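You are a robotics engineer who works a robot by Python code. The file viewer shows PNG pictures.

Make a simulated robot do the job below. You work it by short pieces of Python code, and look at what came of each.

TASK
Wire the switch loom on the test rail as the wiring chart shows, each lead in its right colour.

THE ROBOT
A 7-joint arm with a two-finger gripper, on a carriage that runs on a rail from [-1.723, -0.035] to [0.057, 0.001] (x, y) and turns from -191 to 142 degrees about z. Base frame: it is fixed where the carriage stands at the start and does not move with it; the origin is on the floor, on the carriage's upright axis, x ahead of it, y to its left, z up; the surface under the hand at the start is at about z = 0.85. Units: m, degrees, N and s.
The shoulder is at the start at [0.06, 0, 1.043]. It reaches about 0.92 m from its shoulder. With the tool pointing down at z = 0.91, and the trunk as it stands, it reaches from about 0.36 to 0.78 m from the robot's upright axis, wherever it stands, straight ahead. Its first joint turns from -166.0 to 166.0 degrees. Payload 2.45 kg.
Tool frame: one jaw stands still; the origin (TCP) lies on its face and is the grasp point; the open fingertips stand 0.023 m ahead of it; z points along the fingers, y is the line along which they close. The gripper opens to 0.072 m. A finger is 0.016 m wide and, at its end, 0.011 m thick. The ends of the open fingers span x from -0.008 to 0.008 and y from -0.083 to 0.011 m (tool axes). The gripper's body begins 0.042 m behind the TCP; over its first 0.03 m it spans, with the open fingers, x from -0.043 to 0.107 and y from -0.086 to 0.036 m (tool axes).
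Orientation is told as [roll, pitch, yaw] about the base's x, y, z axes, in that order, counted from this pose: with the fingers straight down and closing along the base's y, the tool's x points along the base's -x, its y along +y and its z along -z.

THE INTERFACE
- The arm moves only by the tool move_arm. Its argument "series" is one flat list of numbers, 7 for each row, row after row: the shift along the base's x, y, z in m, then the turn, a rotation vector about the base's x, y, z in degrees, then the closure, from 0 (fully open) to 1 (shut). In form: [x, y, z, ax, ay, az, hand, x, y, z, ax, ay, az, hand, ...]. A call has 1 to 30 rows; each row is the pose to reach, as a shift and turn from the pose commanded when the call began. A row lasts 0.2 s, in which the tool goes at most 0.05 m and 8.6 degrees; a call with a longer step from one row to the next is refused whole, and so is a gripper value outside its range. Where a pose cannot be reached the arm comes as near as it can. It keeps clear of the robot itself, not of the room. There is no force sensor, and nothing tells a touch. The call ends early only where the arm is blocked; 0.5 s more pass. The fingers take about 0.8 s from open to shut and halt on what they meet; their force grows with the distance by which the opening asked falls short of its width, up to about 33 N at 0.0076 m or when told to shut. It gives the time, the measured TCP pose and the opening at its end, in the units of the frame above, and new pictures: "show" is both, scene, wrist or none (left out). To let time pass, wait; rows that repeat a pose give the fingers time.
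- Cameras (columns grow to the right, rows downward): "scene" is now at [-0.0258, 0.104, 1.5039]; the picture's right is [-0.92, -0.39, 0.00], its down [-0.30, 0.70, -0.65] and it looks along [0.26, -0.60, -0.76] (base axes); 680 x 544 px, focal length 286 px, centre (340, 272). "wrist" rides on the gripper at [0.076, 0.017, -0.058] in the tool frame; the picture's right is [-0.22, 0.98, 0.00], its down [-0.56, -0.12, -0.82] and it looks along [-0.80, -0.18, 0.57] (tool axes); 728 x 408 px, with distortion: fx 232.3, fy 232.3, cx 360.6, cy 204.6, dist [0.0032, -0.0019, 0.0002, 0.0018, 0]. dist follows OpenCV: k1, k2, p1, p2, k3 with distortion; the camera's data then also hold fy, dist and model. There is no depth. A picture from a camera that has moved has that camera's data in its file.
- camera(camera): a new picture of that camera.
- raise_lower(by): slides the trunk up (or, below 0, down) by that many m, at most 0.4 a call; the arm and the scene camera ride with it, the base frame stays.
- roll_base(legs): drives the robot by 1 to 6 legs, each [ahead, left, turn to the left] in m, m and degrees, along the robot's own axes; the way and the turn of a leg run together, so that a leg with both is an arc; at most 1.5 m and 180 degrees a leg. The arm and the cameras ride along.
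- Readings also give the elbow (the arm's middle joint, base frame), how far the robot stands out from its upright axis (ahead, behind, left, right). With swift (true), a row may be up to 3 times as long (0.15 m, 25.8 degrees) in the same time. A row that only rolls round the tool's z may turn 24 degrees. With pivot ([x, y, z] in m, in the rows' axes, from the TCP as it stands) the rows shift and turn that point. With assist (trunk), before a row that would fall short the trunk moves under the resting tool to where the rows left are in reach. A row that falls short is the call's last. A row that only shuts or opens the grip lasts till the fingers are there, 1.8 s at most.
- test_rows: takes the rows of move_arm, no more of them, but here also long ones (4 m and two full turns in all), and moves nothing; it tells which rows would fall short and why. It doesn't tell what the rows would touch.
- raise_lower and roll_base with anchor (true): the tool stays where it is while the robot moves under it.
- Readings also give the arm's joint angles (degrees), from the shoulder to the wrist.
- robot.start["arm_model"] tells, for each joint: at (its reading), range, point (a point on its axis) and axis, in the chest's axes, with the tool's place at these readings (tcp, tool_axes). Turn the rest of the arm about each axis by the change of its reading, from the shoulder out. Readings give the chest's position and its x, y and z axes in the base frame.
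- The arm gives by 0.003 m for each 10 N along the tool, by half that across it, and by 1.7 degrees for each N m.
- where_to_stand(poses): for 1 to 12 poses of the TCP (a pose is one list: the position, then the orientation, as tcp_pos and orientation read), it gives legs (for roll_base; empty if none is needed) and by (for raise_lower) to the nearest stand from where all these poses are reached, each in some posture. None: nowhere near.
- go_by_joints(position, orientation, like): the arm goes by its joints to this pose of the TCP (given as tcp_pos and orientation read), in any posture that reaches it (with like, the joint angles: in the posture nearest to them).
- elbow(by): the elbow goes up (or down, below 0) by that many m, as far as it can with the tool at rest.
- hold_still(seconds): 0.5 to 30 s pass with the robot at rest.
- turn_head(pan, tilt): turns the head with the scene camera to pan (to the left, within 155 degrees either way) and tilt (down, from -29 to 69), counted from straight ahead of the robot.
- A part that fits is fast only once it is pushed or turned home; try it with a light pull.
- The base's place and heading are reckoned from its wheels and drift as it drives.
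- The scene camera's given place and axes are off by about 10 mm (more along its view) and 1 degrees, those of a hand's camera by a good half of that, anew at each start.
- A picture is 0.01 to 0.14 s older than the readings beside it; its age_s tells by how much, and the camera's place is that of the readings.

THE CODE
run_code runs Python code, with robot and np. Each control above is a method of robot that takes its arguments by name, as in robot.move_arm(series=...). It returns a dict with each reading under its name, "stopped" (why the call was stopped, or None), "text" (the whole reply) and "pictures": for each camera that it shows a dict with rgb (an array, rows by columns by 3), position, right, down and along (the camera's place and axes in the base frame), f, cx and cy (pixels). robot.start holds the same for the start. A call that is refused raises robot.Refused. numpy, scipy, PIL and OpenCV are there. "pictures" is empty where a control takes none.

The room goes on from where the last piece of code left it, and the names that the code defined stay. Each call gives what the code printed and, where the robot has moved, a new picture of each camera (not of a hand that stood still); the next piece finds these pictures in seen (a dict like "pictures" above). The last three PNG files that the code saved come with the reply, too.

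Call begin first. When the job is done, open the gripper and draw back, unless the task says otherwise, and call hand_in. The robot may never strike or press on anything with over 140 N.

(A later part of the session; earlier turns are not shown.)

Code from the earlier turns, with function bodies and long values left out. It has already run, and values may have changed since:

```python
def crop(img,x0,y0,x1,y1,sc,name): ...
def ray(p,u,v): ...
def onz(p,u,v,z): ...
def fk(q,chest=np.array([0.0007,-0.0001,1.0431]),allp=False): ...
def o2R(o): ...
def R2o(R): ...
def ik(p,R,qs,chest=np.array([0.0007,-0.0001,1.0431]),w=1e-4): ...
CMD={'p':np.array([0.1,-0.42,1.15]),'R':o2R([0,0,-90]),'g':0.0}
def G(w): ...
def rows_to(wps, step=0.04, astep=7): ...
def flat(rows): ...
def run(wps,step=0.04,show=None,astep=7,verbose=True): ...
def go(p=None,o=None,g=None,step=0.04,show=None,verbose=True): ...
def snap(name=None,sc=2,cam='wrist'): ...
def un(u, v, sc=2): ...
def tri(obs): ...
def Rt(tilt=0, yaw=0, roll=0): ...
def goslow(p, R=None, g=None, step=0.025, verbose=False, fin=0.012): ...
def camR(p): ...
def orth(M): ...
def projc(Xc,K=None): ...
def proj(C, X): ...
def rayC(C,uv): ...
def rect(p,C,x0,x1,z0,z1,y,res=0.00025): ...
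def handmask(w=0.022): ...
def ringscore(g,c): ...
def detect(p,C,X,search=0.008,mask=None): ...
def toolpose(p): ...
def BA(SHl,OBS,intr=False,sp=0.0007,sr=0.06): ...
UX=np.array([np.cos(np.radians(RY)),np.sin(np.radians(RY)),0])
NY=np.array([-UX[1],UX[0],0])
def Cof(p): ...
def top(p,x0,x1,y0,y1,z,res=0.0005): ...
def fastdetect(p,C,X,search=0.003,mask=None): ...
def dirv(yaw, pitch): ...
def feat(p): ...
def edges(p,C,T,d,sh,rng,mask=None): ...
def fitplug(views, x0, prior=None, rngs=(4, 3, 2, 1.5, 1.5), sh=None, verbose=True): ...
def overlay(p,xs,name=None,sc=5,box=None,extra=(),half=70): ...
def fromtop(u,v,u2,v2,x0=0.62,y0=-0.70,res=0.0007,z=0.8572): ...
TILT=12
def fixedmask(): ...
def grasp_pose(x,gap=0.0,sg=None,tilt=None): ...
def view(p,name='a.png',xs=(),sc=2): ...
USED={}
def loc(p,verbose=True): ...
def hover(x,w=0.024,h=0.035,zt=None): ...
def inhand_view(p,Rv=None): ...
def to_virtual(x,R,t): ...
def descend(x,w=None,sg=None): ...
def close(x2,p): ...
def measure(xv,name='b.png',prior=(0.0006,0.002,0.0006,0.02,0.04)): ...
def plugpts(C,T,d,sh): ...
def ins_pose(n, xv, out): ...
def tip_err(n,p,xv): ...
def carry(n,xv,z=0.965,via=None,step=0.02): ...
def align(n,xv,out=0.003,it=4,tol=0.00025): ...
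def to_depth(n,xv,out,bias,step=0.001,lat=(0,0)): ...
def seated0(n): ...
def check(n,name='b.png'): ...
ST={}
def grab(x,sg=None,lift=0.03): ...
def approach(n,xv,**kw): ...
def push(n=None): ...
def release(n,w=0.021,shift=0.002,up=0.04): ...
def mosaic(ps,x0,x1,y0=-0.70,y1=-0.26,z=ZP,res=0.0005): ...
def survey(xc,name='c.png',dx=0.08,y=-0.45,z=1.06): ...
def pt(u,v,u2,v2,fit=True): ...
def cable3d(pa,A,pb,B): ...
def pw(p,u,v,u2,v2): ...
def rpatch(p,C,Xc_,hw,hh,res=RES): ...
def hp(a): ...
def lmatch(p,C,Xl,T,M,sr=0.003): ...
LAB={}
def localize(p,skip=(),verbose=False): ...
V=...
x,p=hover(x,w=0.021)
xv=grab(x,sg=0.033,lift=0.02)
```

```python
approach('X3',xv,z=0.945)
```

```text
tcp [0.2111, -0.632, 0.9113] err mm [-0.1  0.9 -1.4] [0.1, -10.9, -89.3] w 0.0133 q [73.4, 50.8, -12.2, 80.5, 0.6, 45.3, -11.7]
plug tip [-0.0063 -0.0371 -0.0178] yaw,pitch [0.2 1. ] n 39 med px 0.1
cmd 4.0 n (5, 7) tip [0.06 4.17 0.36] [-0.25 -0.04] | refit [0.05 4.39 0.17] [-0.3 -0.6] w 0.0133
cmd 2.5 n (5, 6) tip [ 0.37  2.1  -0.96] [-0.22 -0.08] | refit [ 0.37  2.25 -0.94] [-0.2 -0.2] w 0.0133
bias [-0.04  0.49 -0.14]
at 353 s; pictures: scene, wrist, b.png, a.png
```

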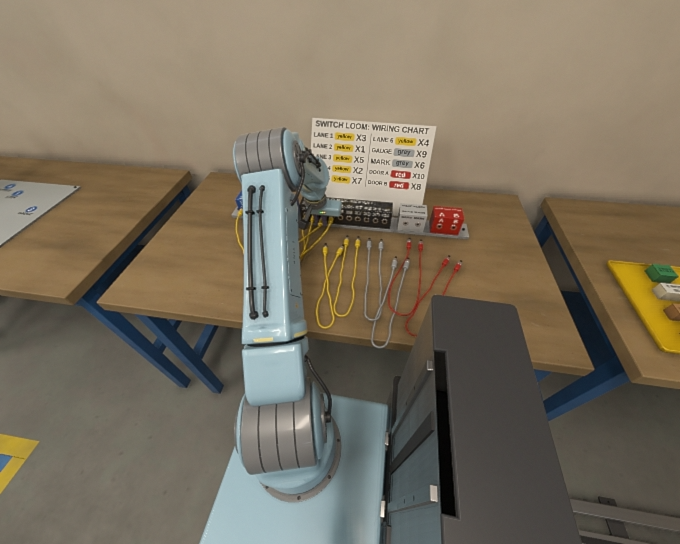

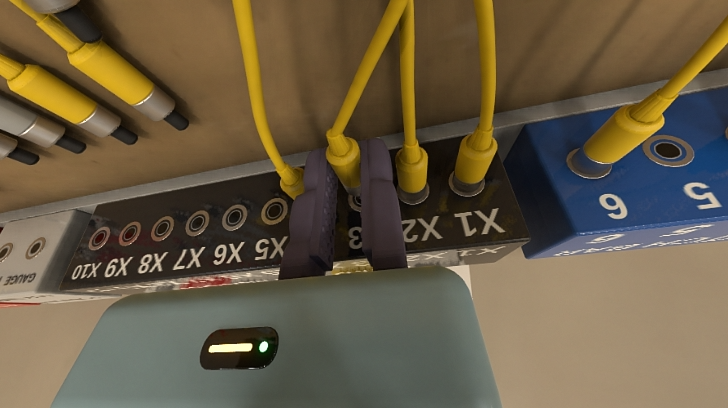

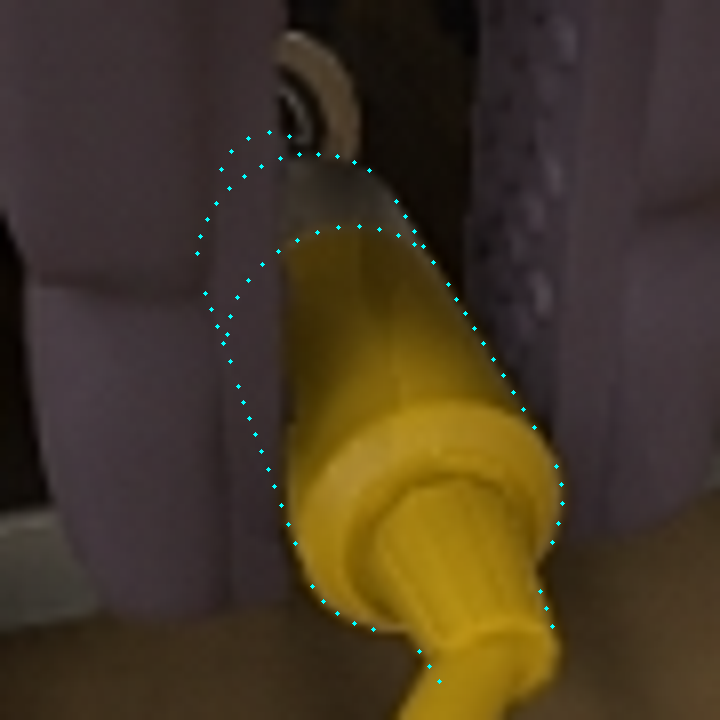

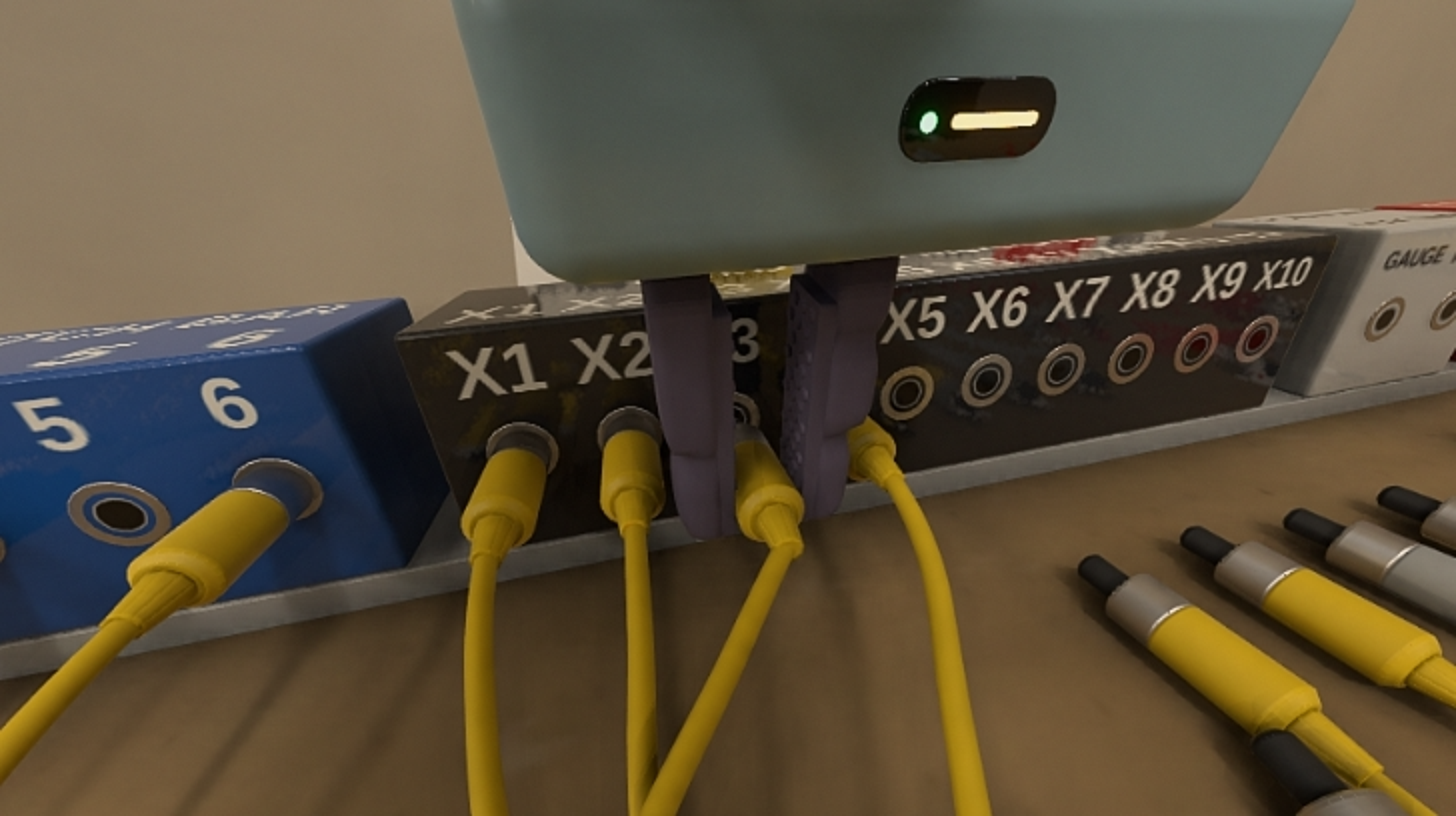

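```python
def release(n,w=0.021,shift=0.002,up=0.04):
    t,R=ins_pose(n,ST['xv'],ST['d']-0.0004);t=t-ST['bias']
    run([(t,R,1.0,0.0015),(t,R,G(w)),(t+UX*shift,R,G(w),0.001),(t+UX*shift,R,G(w)),(t+UX*shift+[0,0,0.015],R,G(w),0.004),(t+UX*shift+NY*0.01+[0,0,up],R,G(w),0.008)])
    USED[n]=True
if push():
    release('X3',w=0.018,shift=0.002);p=check('X3');survey(0.28,dx=0.15)
    goslow((0.165,-0.565,0.95),Rt(0),G(0.021));p=loc(snap('a.png'))
```

```text
cmd -4.5 n (5, 7) tip [-0.01 -3.26  0.28] [-0.23 -0.13] | refit [ 0.2  -3.49  0.85] [0.3 1. ] w 0.0133
cmd -12.0 n (5, 7) tip [ 0.01 -7.37  0.26] [-0.41 -0.49] | refit [ 0.33 -7.72  0.94] [0.3 1. ] w 0.0133
cmd -15.5 n (5, 8) tip [ -0.03 -11.19   0.17] [-0.33 -0.35] | refit [  0.15 -11.14   0.26] [-0.  -0.4] w 0.0133
cmd -17.0 n (5, 8) tip [ -0.06 -12.18   0.16] [-0.31 -0.42] | refit [  0.12 -12.2    0.26] [ 0.1 -0.3] w 0.0133
cmd -18.5 n (5, 8) tip [ -0.07 -12.19   0.15] [-0.41 -0.59] | refit [  0.15 -12.13   0.24] [-0.  -0.6] w 0.0133
cmd -10.6 n (5, 8) tip [ -0.05 -12.19   0.21] [0.04 0.17] | refit [  0.14 -12.13   0.34] [0.3 0.3] w 0.0133
pull test moved mm 0.0
tcp [0.2129, -0.6424, 0.9537] err mm [-0.4 -0.4  1. ] [-0.1, -11.1, -89.1] w 0.0177 q [73.1, 48.9, -13.2, 76.5, -2.0, 52.4, -13.4]
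check X3 n (5, 9) [  0.05 -11.04   0.04] [ 2.  -1.9]
loc (4, 6) res 0.11 tool-cmd mm [-1.63 -0.54 -0.02]
at 374 s; pictures: scene, wrist, b.png, c.png, a.png
```

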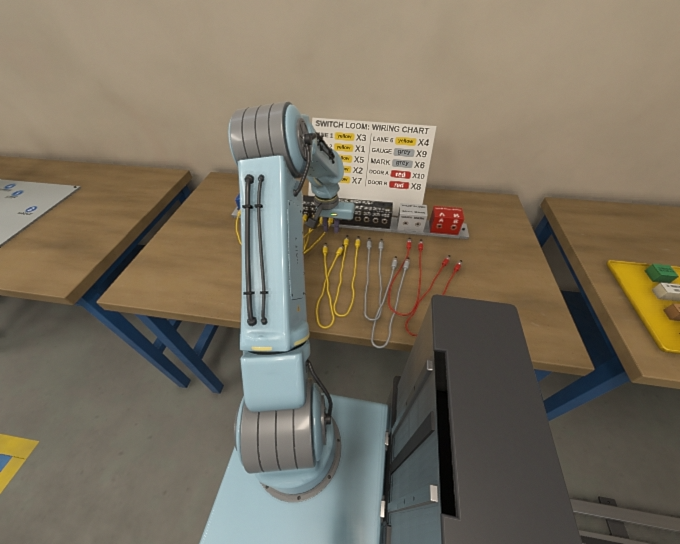

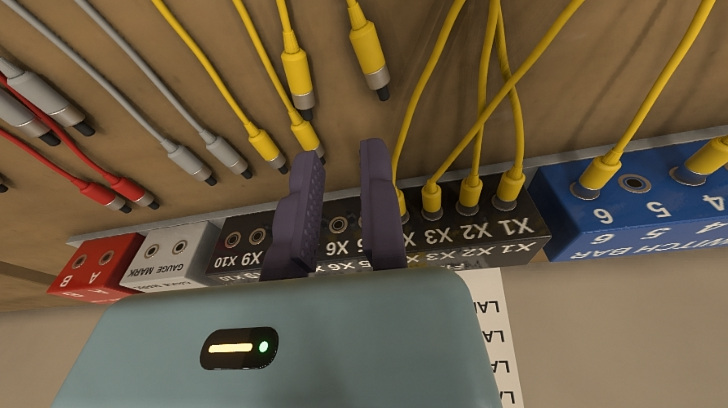

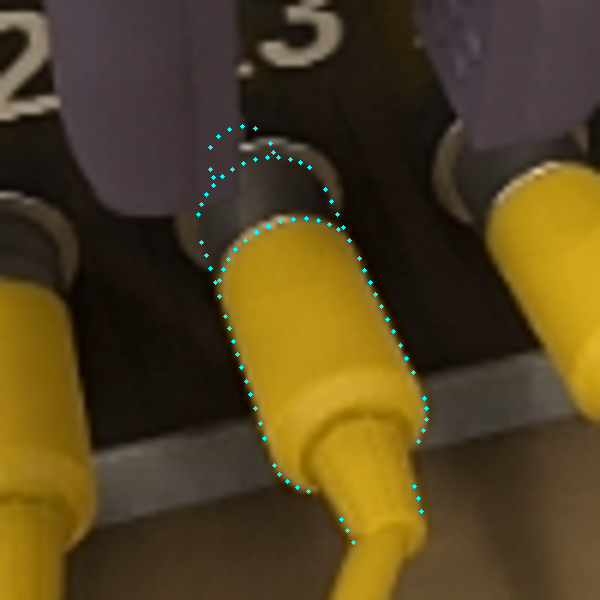

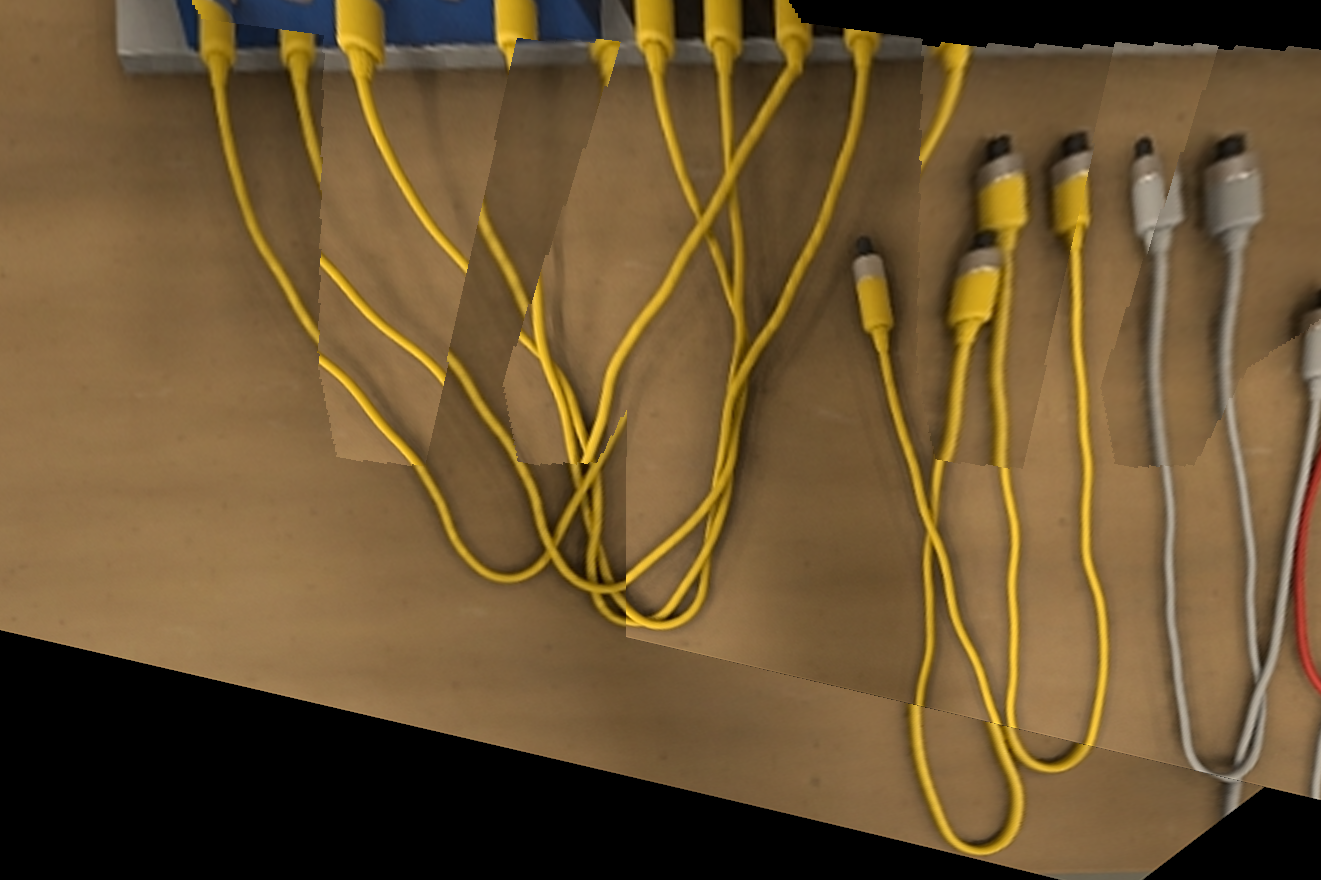

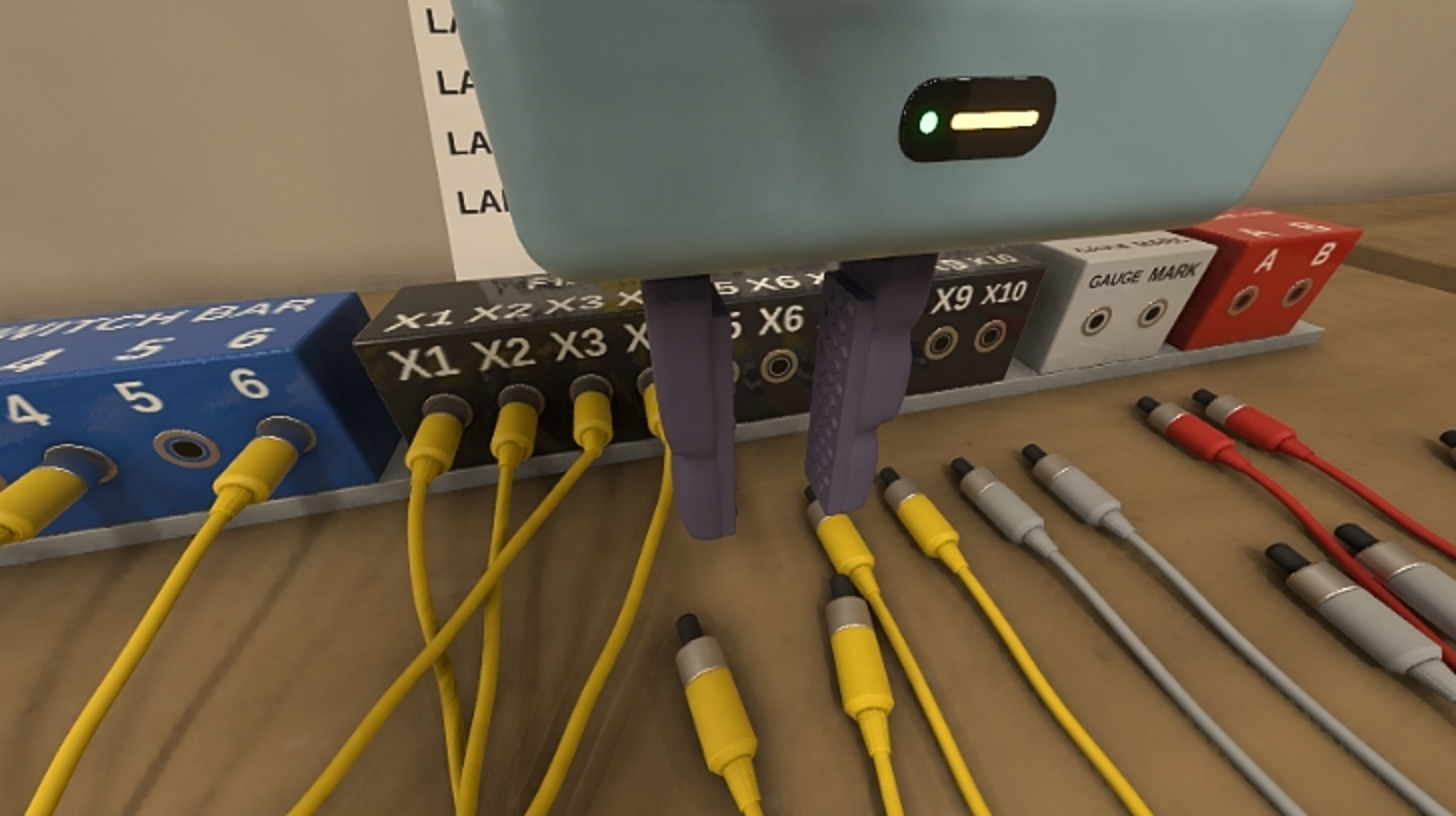

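```python
x=pw(p,687,625,738,765)
x,p=hover(x,w=0.021)
xv=grab(x)
if xv is not None: approach('X5',xv,z=0.92)
```

```text
plug tip [ 0.1782 -0.5807  0.8564] yaw,pitch [10.1  0.2] n 76 med px 0.11
loc (4, 5) res 0.06 tool-cmd mm [-0.67 -0.37  0.46]
plug tip [ 0.1782 -0.5806  0.8565] yaw,pitch [10. -0.] n 69 med px 0.1
tcp [0.1804, -0.5426, 0.8753] err mm [-1.  -1.   0.8] [0.1, -12.1, -80.0] w 0.0204 q [78.4, 43.9, -6.1, 104.9, 8.6, 22.8, -21.3]
loc (0, 4) res 0.05 tool-cmd mm [-0.65 -0.21  0.45]
plug tip [ 0.1783 -0.5799  0.8566] yaw,pitch [10.  -0.1] n 49 med px 0.09
in tool [ -9.12 -37.07 -18.39]
tcp [0.1792, -0.5428, 0.8752] err mm [-0.9 -0.9  0.7] [0.1, -12.1, -80.0] w 0.0135 q [78.5, 43.9, -6.1, 104.9, 8.6, 22.8, -21.4]
plug tip [-0.0063 -0.0376 -0.0184] yaw,pitch [0.3 0.2] n 37 med px 0.1
tcp [0.1518, -0.634, 0.9147] err mm [ 0.7 -0.6  1.9] [0.1, -11.9, -89.0] w 0.0135 q [78.7, 49.7, -12.5, 82.8, 3.8, 42.9, -19.0]
plug tip [-0.0063 -0.0376 -0.0182] yaw,pitch [0.2 0.4] n 37 med px 0.1
cmd 4.0 n (5, 8) tip [-1.13  5.27 -0.88] [-0.07 -0.14] | refit [-1.    5.28 -0.74] [0.2 0. ] w 0.0135
cmd 2.5 n (5, 8) tip [-0.86  3.43  0.07] [-0.04 -0.07] | refit [-0.89  3.51 -0.01] [-0.  -0.3] w 0.0135
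bias [-0.56  0.07  0.74]
at 385 s; pictures: scene, wrist, b.png, a.png
```

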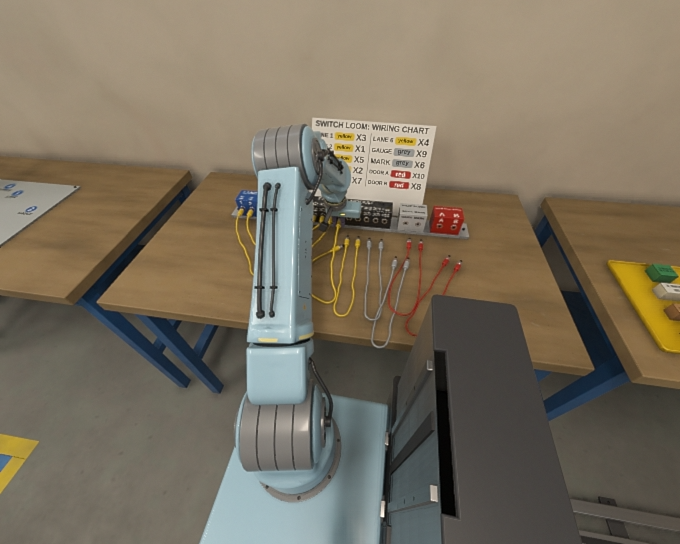

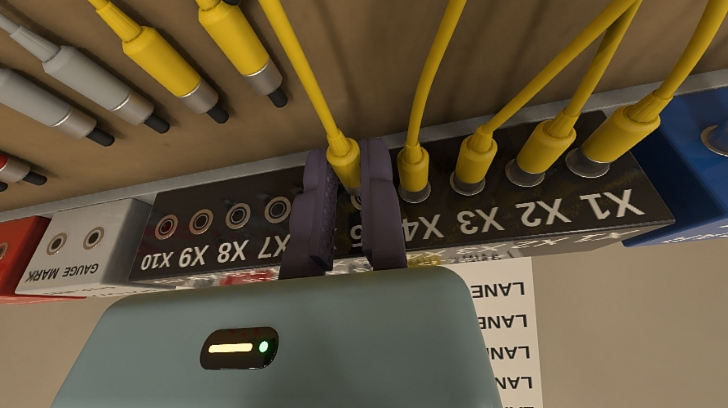

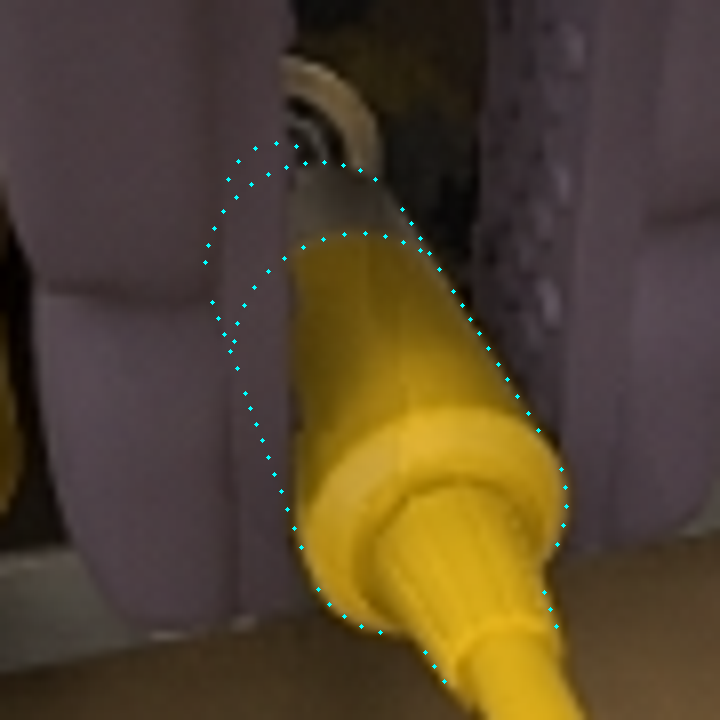

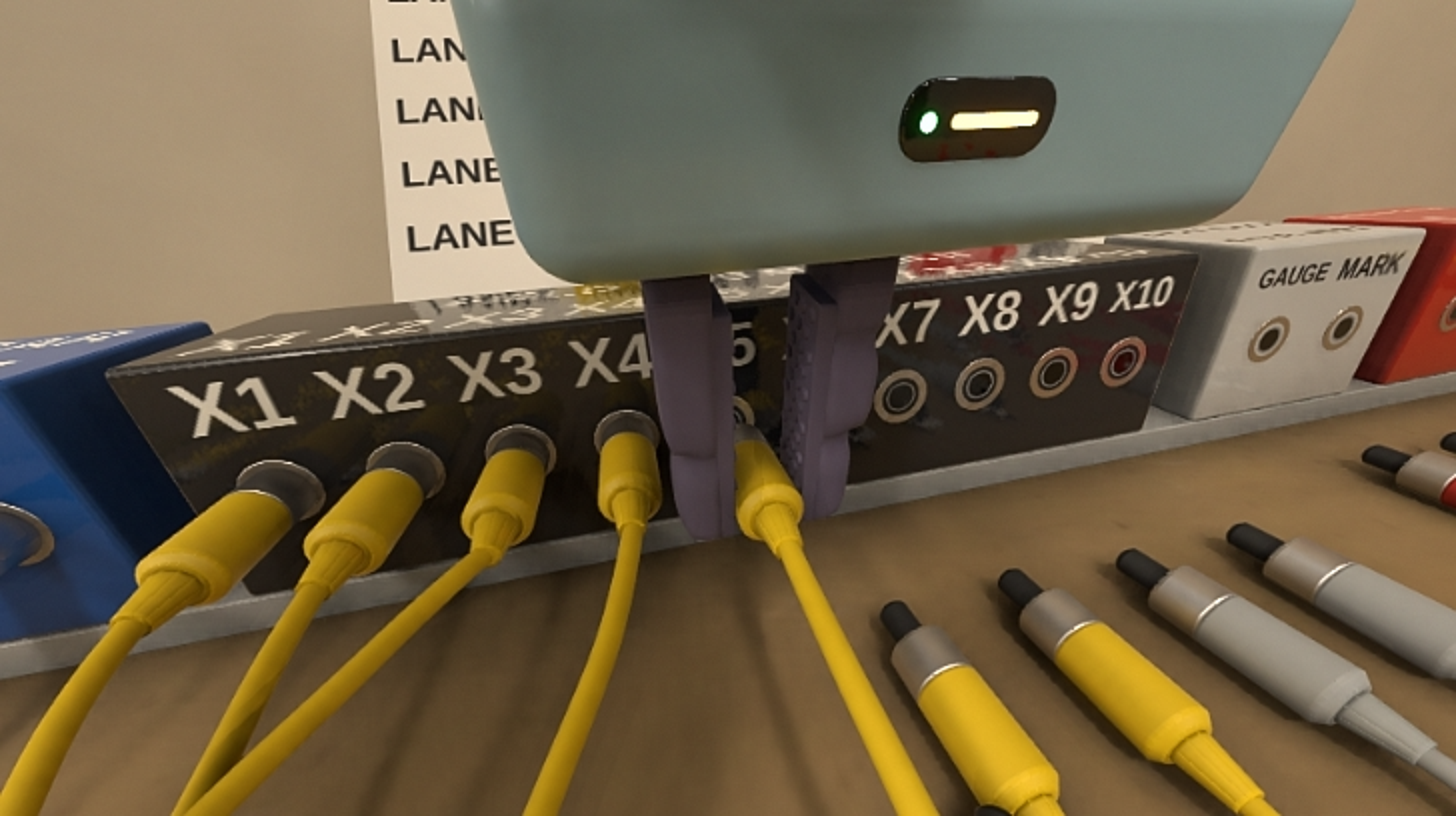

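```python
if push():
    release('X5',w=0.021,shift=0.0018);p=check('X5');survey(0.16,dx=0.14)
    goslow((0.13,-0.565,0.95),Rt(0),G(0.021));p=loc(snap('a.png'))
```

```text
cmd -4.5 n (5, 8) tip [-0.15 -3.22 -0.15] [-0.06 -0.1 ] | refit [-0.01 -3.26  0.26] [0.3 0.6] w 0.0135
cmd -12.0 n (5, 7) tip [-0.17 -7.73 -0.14] [-0.21 -0.37] | refit [ 0.02 -7.92  0.28] [0.3 0.5] w 0.0135
cmd -15.5 n (5, 7) tip [ -0.14 -11.09  -0.19] [-0.21 -0.57] | refit [ -0.05 -11.17   0.07] [ 0.1 -0.1] w 0.0135
cmd -17.0 n (5, 8) tip [ -0.15 -12.01  -0.2 ] [-0.2  -0.55] | refit [ -0.08 -12.07   0.03] [ 0.  -0.1] w 0.0135
cmd -18.5 n (5, 8) tip [ -0.16 -12.22  -0.23] [-0.28 -0.66] | refit [ -0.06 -12.28   0.03] [-0.  -0.2] w 0.0135
cmd -10.6 n (5, 8) tip [ -0.14 -12.22  -0.14] [0.16 0.23] | refit [ -0.07 -12.19   0.09] [0.3 0.6] w 0.0135
pull test moved mm -0.0
tcp [0.1523, -0.6413, 0.952] err mm [-1.3  0.8 -0. ] [0.2, -11.8, -89.1] w 0.0202 q [78.2, 47.6, -13.6, 79.5, 1.3, 49.7, -20.0]
check X5 n (5, 8) [-1.000e-02 -1.142e+01  2.000e-02] [ 1.4 -1. ]
loc (3, 8) res 0.06 tool-cmd mm [-0.25  0.24  0.26]
at 406 s; pictures: scene, wrist, b.png, c.png, a.png
```

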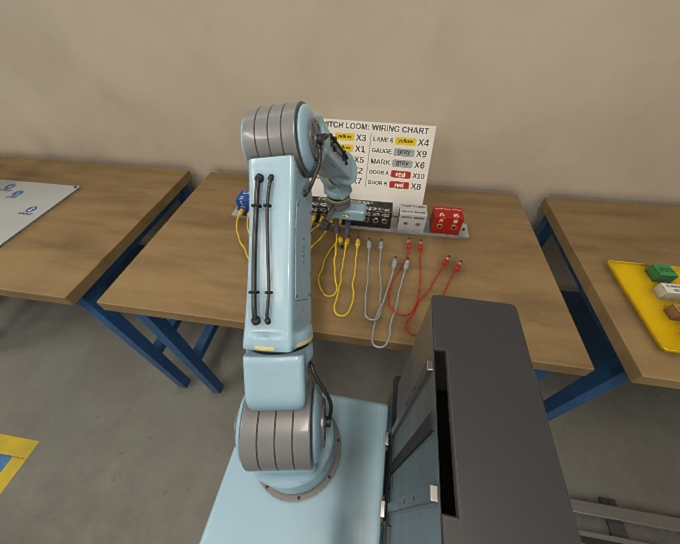

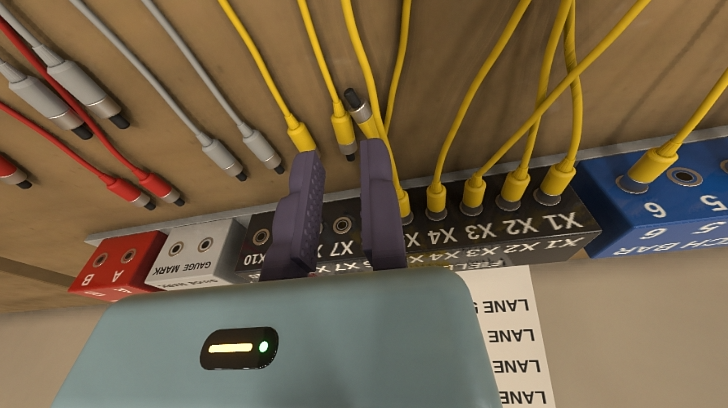

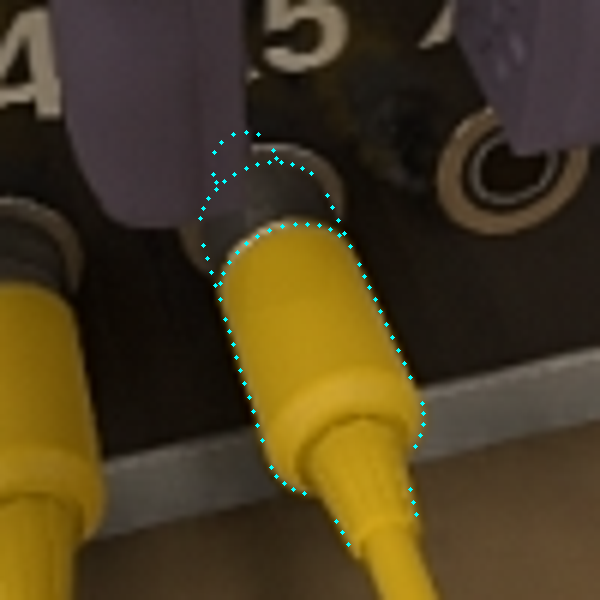

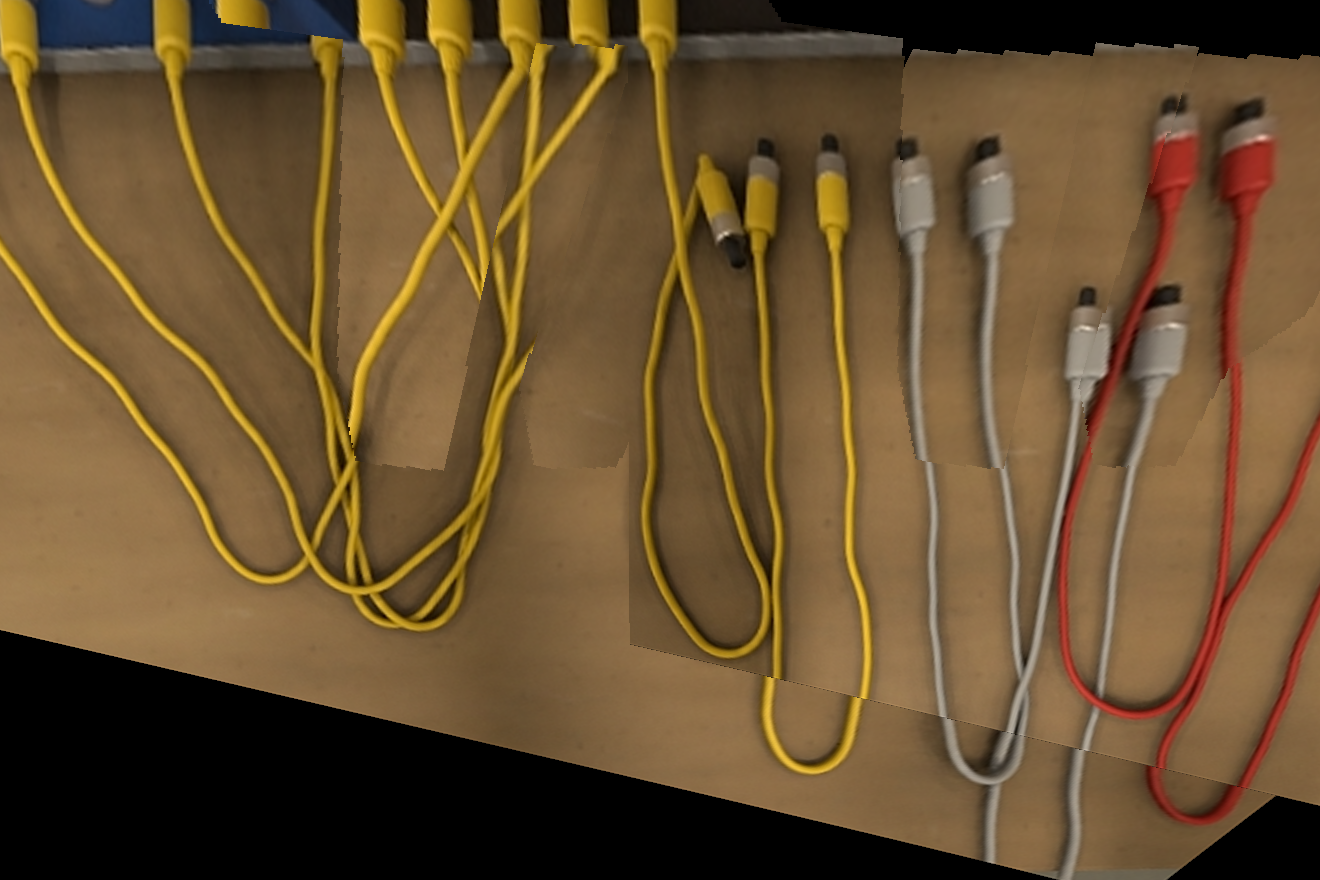

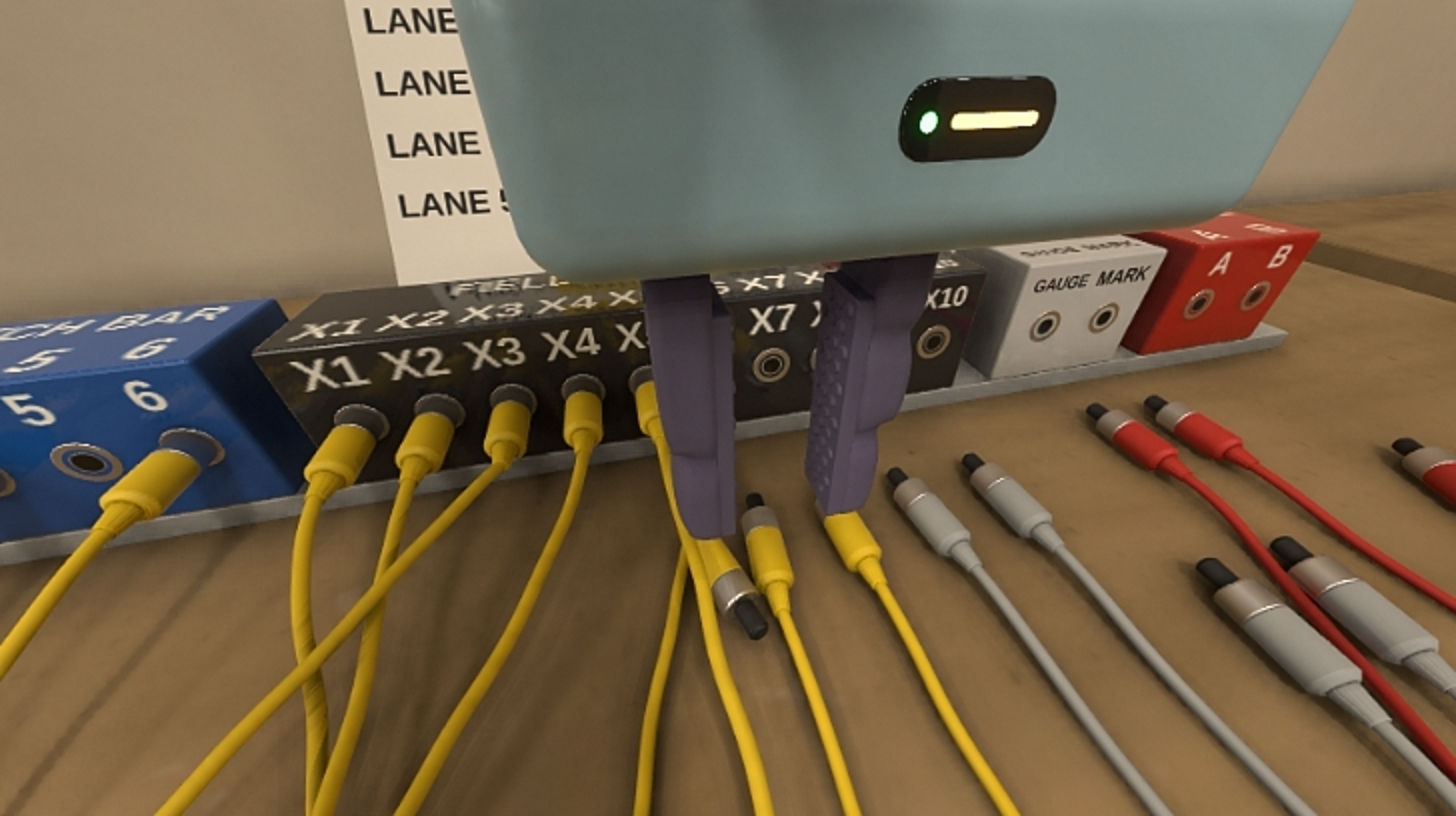

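```python
V=[]
for p_,R_,nm in [((0.14,-0.53,0.95),Rt(-10,0),'a.png'),((0.215,-0.53,0.95),Rt(-10,0),'b.png')]:
    goslow(p_,R_,G(0.016));V.append(loc(snap(nm)));
```

```text
loc (1, 4) res 0.04 tool-cmd mm [-0.63 -0.16  0.14]
loc (2, 4) res 0.03 tool-cmd mm [-0.86  0.41  0.34]
at 410 s; pictures: scene, wrist, a.png, b.png
```

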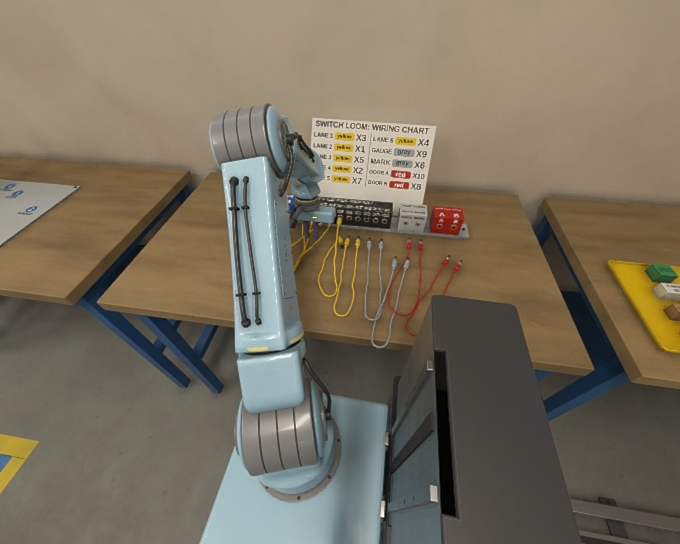

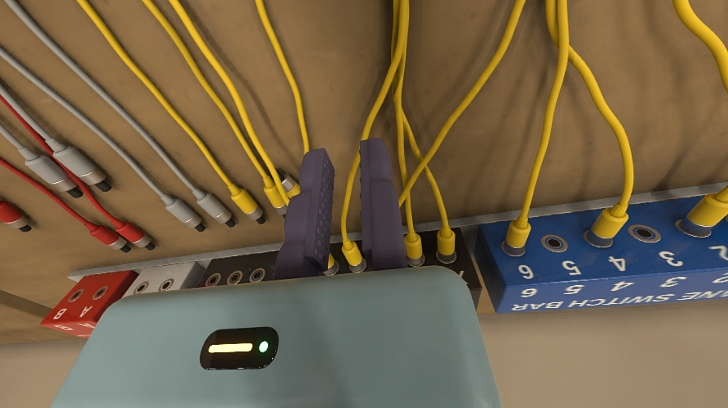

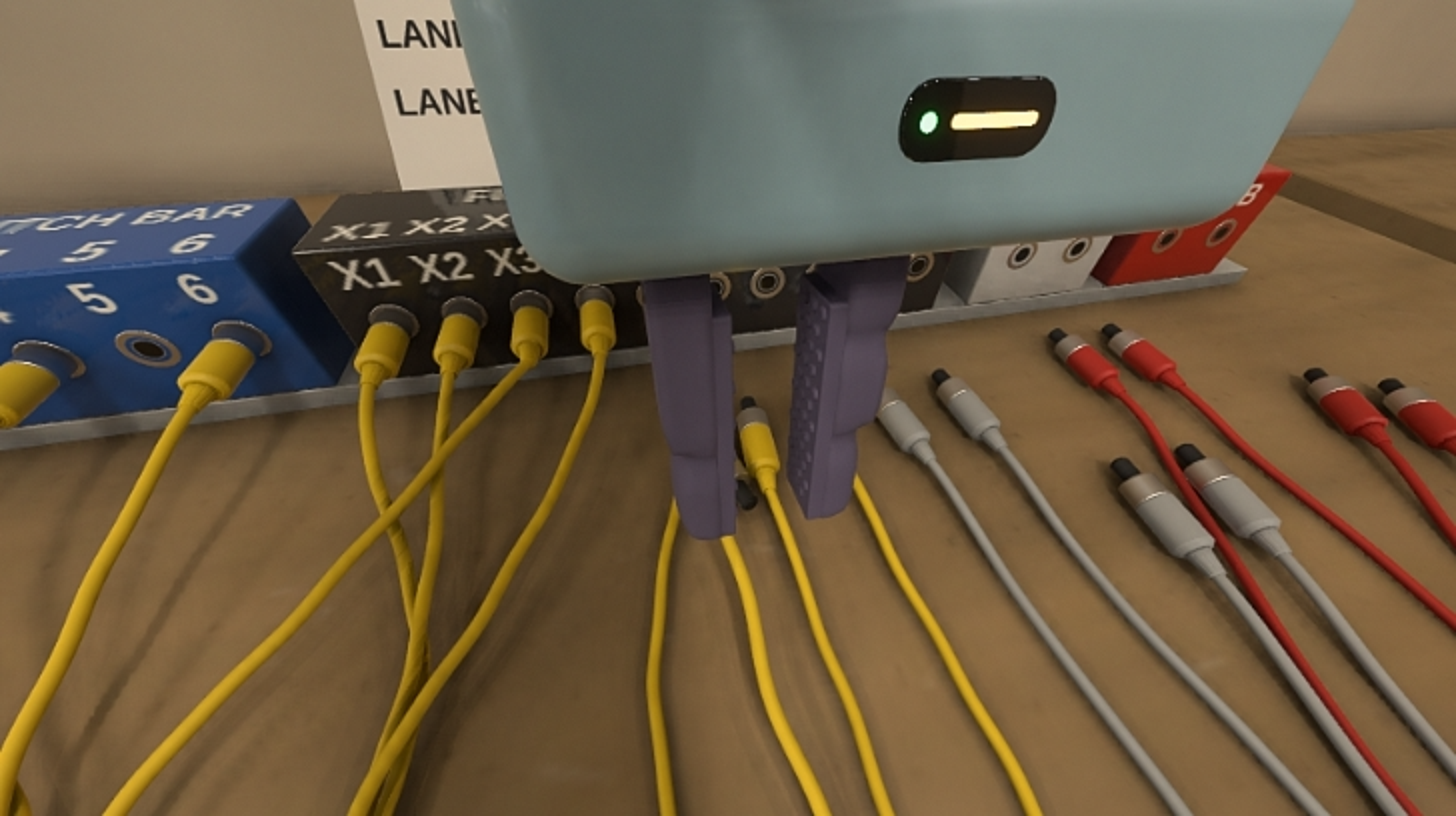

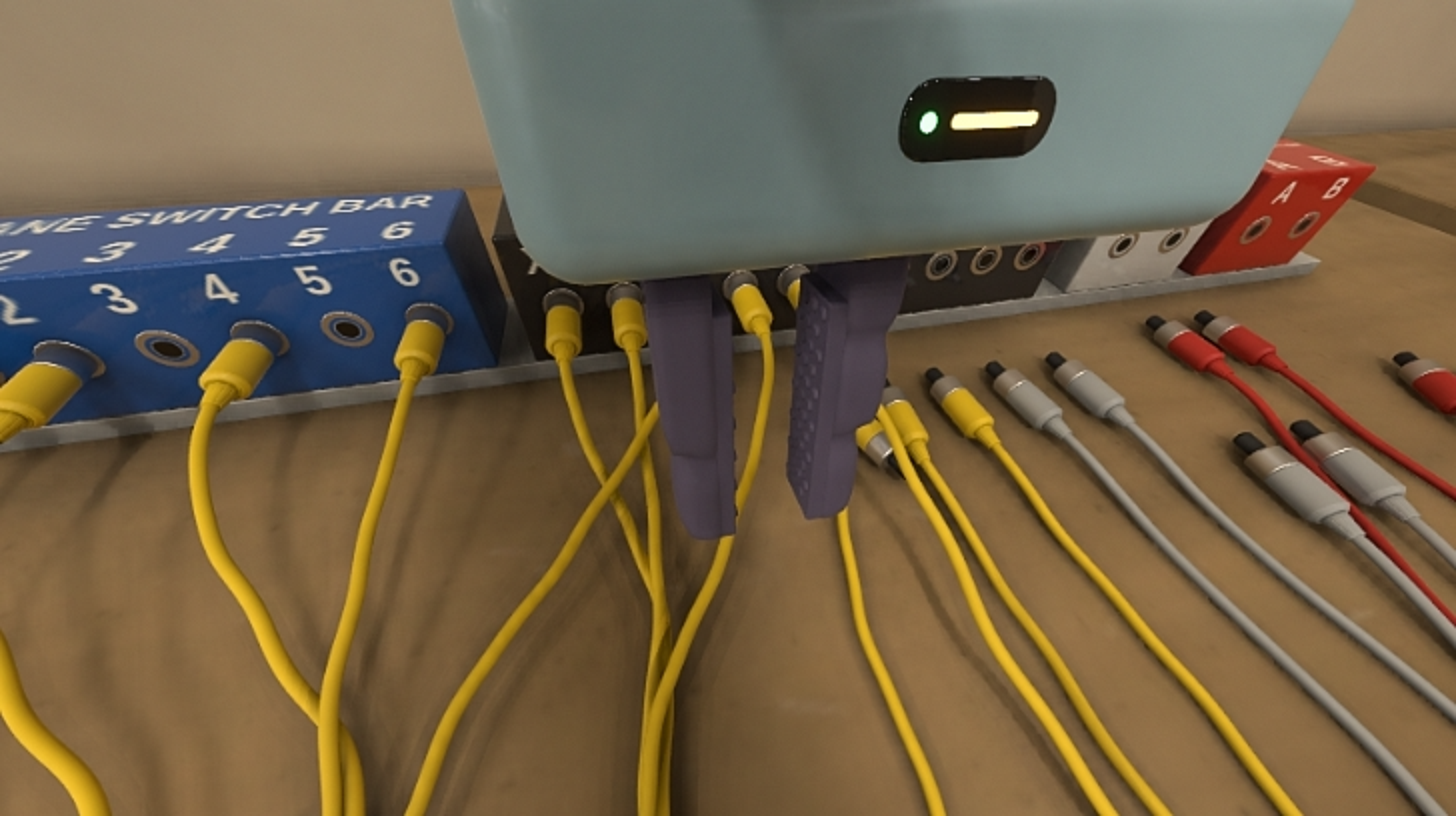

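```python
print(cable3d(V[0],[(671,520),(665,560),(658,620),(653,680),(658,740),(666,800)],V[1],[(841,490),(843,520),(850,570),(860,620),(872,655),(895,705),(915,750),(938,812)]).round(4))
print(cable3d(V[0],[(731,548),(746,590),(756,640),(772,700),(800,760)],V[1],[(885,420),(905,465),(935,515),(960,560),(980,615),(1005,660),(1050,720),(1105,810)]).round(4))
print(cable3d(V[0],[(590,400),(560,475),(525,540),(480,620),(420,705)],V[1],[(768,360),(762,420),(745,490),(722,560),(700,610),(670,680),(650,750)]).round(4))
```

```text
[[ 1.539e-01 -5.691e-01  8.550e-01  8.000e-04]
 [ 1.584e-01 -5.535e-01  8.527e-01  0.000e+00]
 [ 1.636e-01 -5.321e-01  8.512e-01  0.000e+00]
 [ 1.673e-01 -5.132e-01  8.516e-01  1.000e-04]
 [ 1.674e-01 -4.966e-01  8.519e-01  2.000e-04]
 [ 1.667e-01 -4.821e-01  8.523e-01  1.000e-04]]
[[ 1.359e-01 -5.393e-01  8.799e-01  0.000e+00]
 [ 1.338e-01 -5.259e-01  8.761e-01  2.000e-04]
 [ 1.340e-01 -5.116e-01  8.726e-01  1.000e-04]
 [ 1.328e-01 -4.962e-01  8.673e-01  0.000e+00]
 [ 1.285e-01 -4.814e-01  8.630e-01  1.000e-04]]
[[ 1.792e-01 -6.097e-01  8.899e-01  3.000e-04]
 [ 1.915e-01 -5.790e-01  8.833e-01  1.000e-04]
 [ 2.027e-01 -5.562e-01  8.806e-01  3.000e-04]
 [ 2.160e-01 -5.353e-01  8.737e-01  2.000e-04]
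 [ 2.298e-01 -5.158e-01  8.711e-01  2.000e-04]]
at 410 s; pictures: none, as the robot has not moved
```

```python
R=Rt(0,-12);ey=R[:,1];c=np.array([0.163,-0.535,0.8722]);g=G(0.012)
goslow(c+ey*0.006+[0,0,0.04],R,g)
run([(c+ey*0.006+[0,0,0.006],R,g,0.006),(c+ey*0.006,R,g,0.002)]);p=loc(snap('a.png'))
run([(c+ey*0.003,R,g,0.0015),(c+ey*0.003,R,1.0),(c+ey*0.003,R,1.0)])
run([(c+ey*0.003+[0,0,0.008],R,1.0,0.003),((0.19,-0.475,0.888),Rt(0,-20),1.0,0.006)]);p=loc(snap('b.png'))
```

```text
tcp [0.1704, -0.5357, 0.8742] err mm [1.5 0.5 2. ] [0.0, -0.1, -101.9] w 0.0119 q [73.4, 47.3, -15.2, 98.1, 7.6, 43.1, -8.4]
loc (0, 2) res 0.05 tool-cmd mm [-0.31  0.48  1.26]
tcp [0.1644, -0.5342, 0.8738] err mm [-1.5  1.4  1.6] [-0.1, -0.1, -102.0] w 0.0032 q [73.8, 47.2, -15.3, 98.3, 7.6, 43.0, -8.6]
tcp [0.1877, -0.4751, 0.8898] err mm [-2.3 -0.1  1.8] [0.0, 0.0, -109.8] w 0.0032 q [68.4, 40.6, -16.6, 110.5, 11.4, 36.9, 1.2]
loc (0, 2) res 0.01 tool-cmd mm [-1.65 -0.72  1.33]
at 418 s; pictures: scene, wrist, a.png, b.png
```

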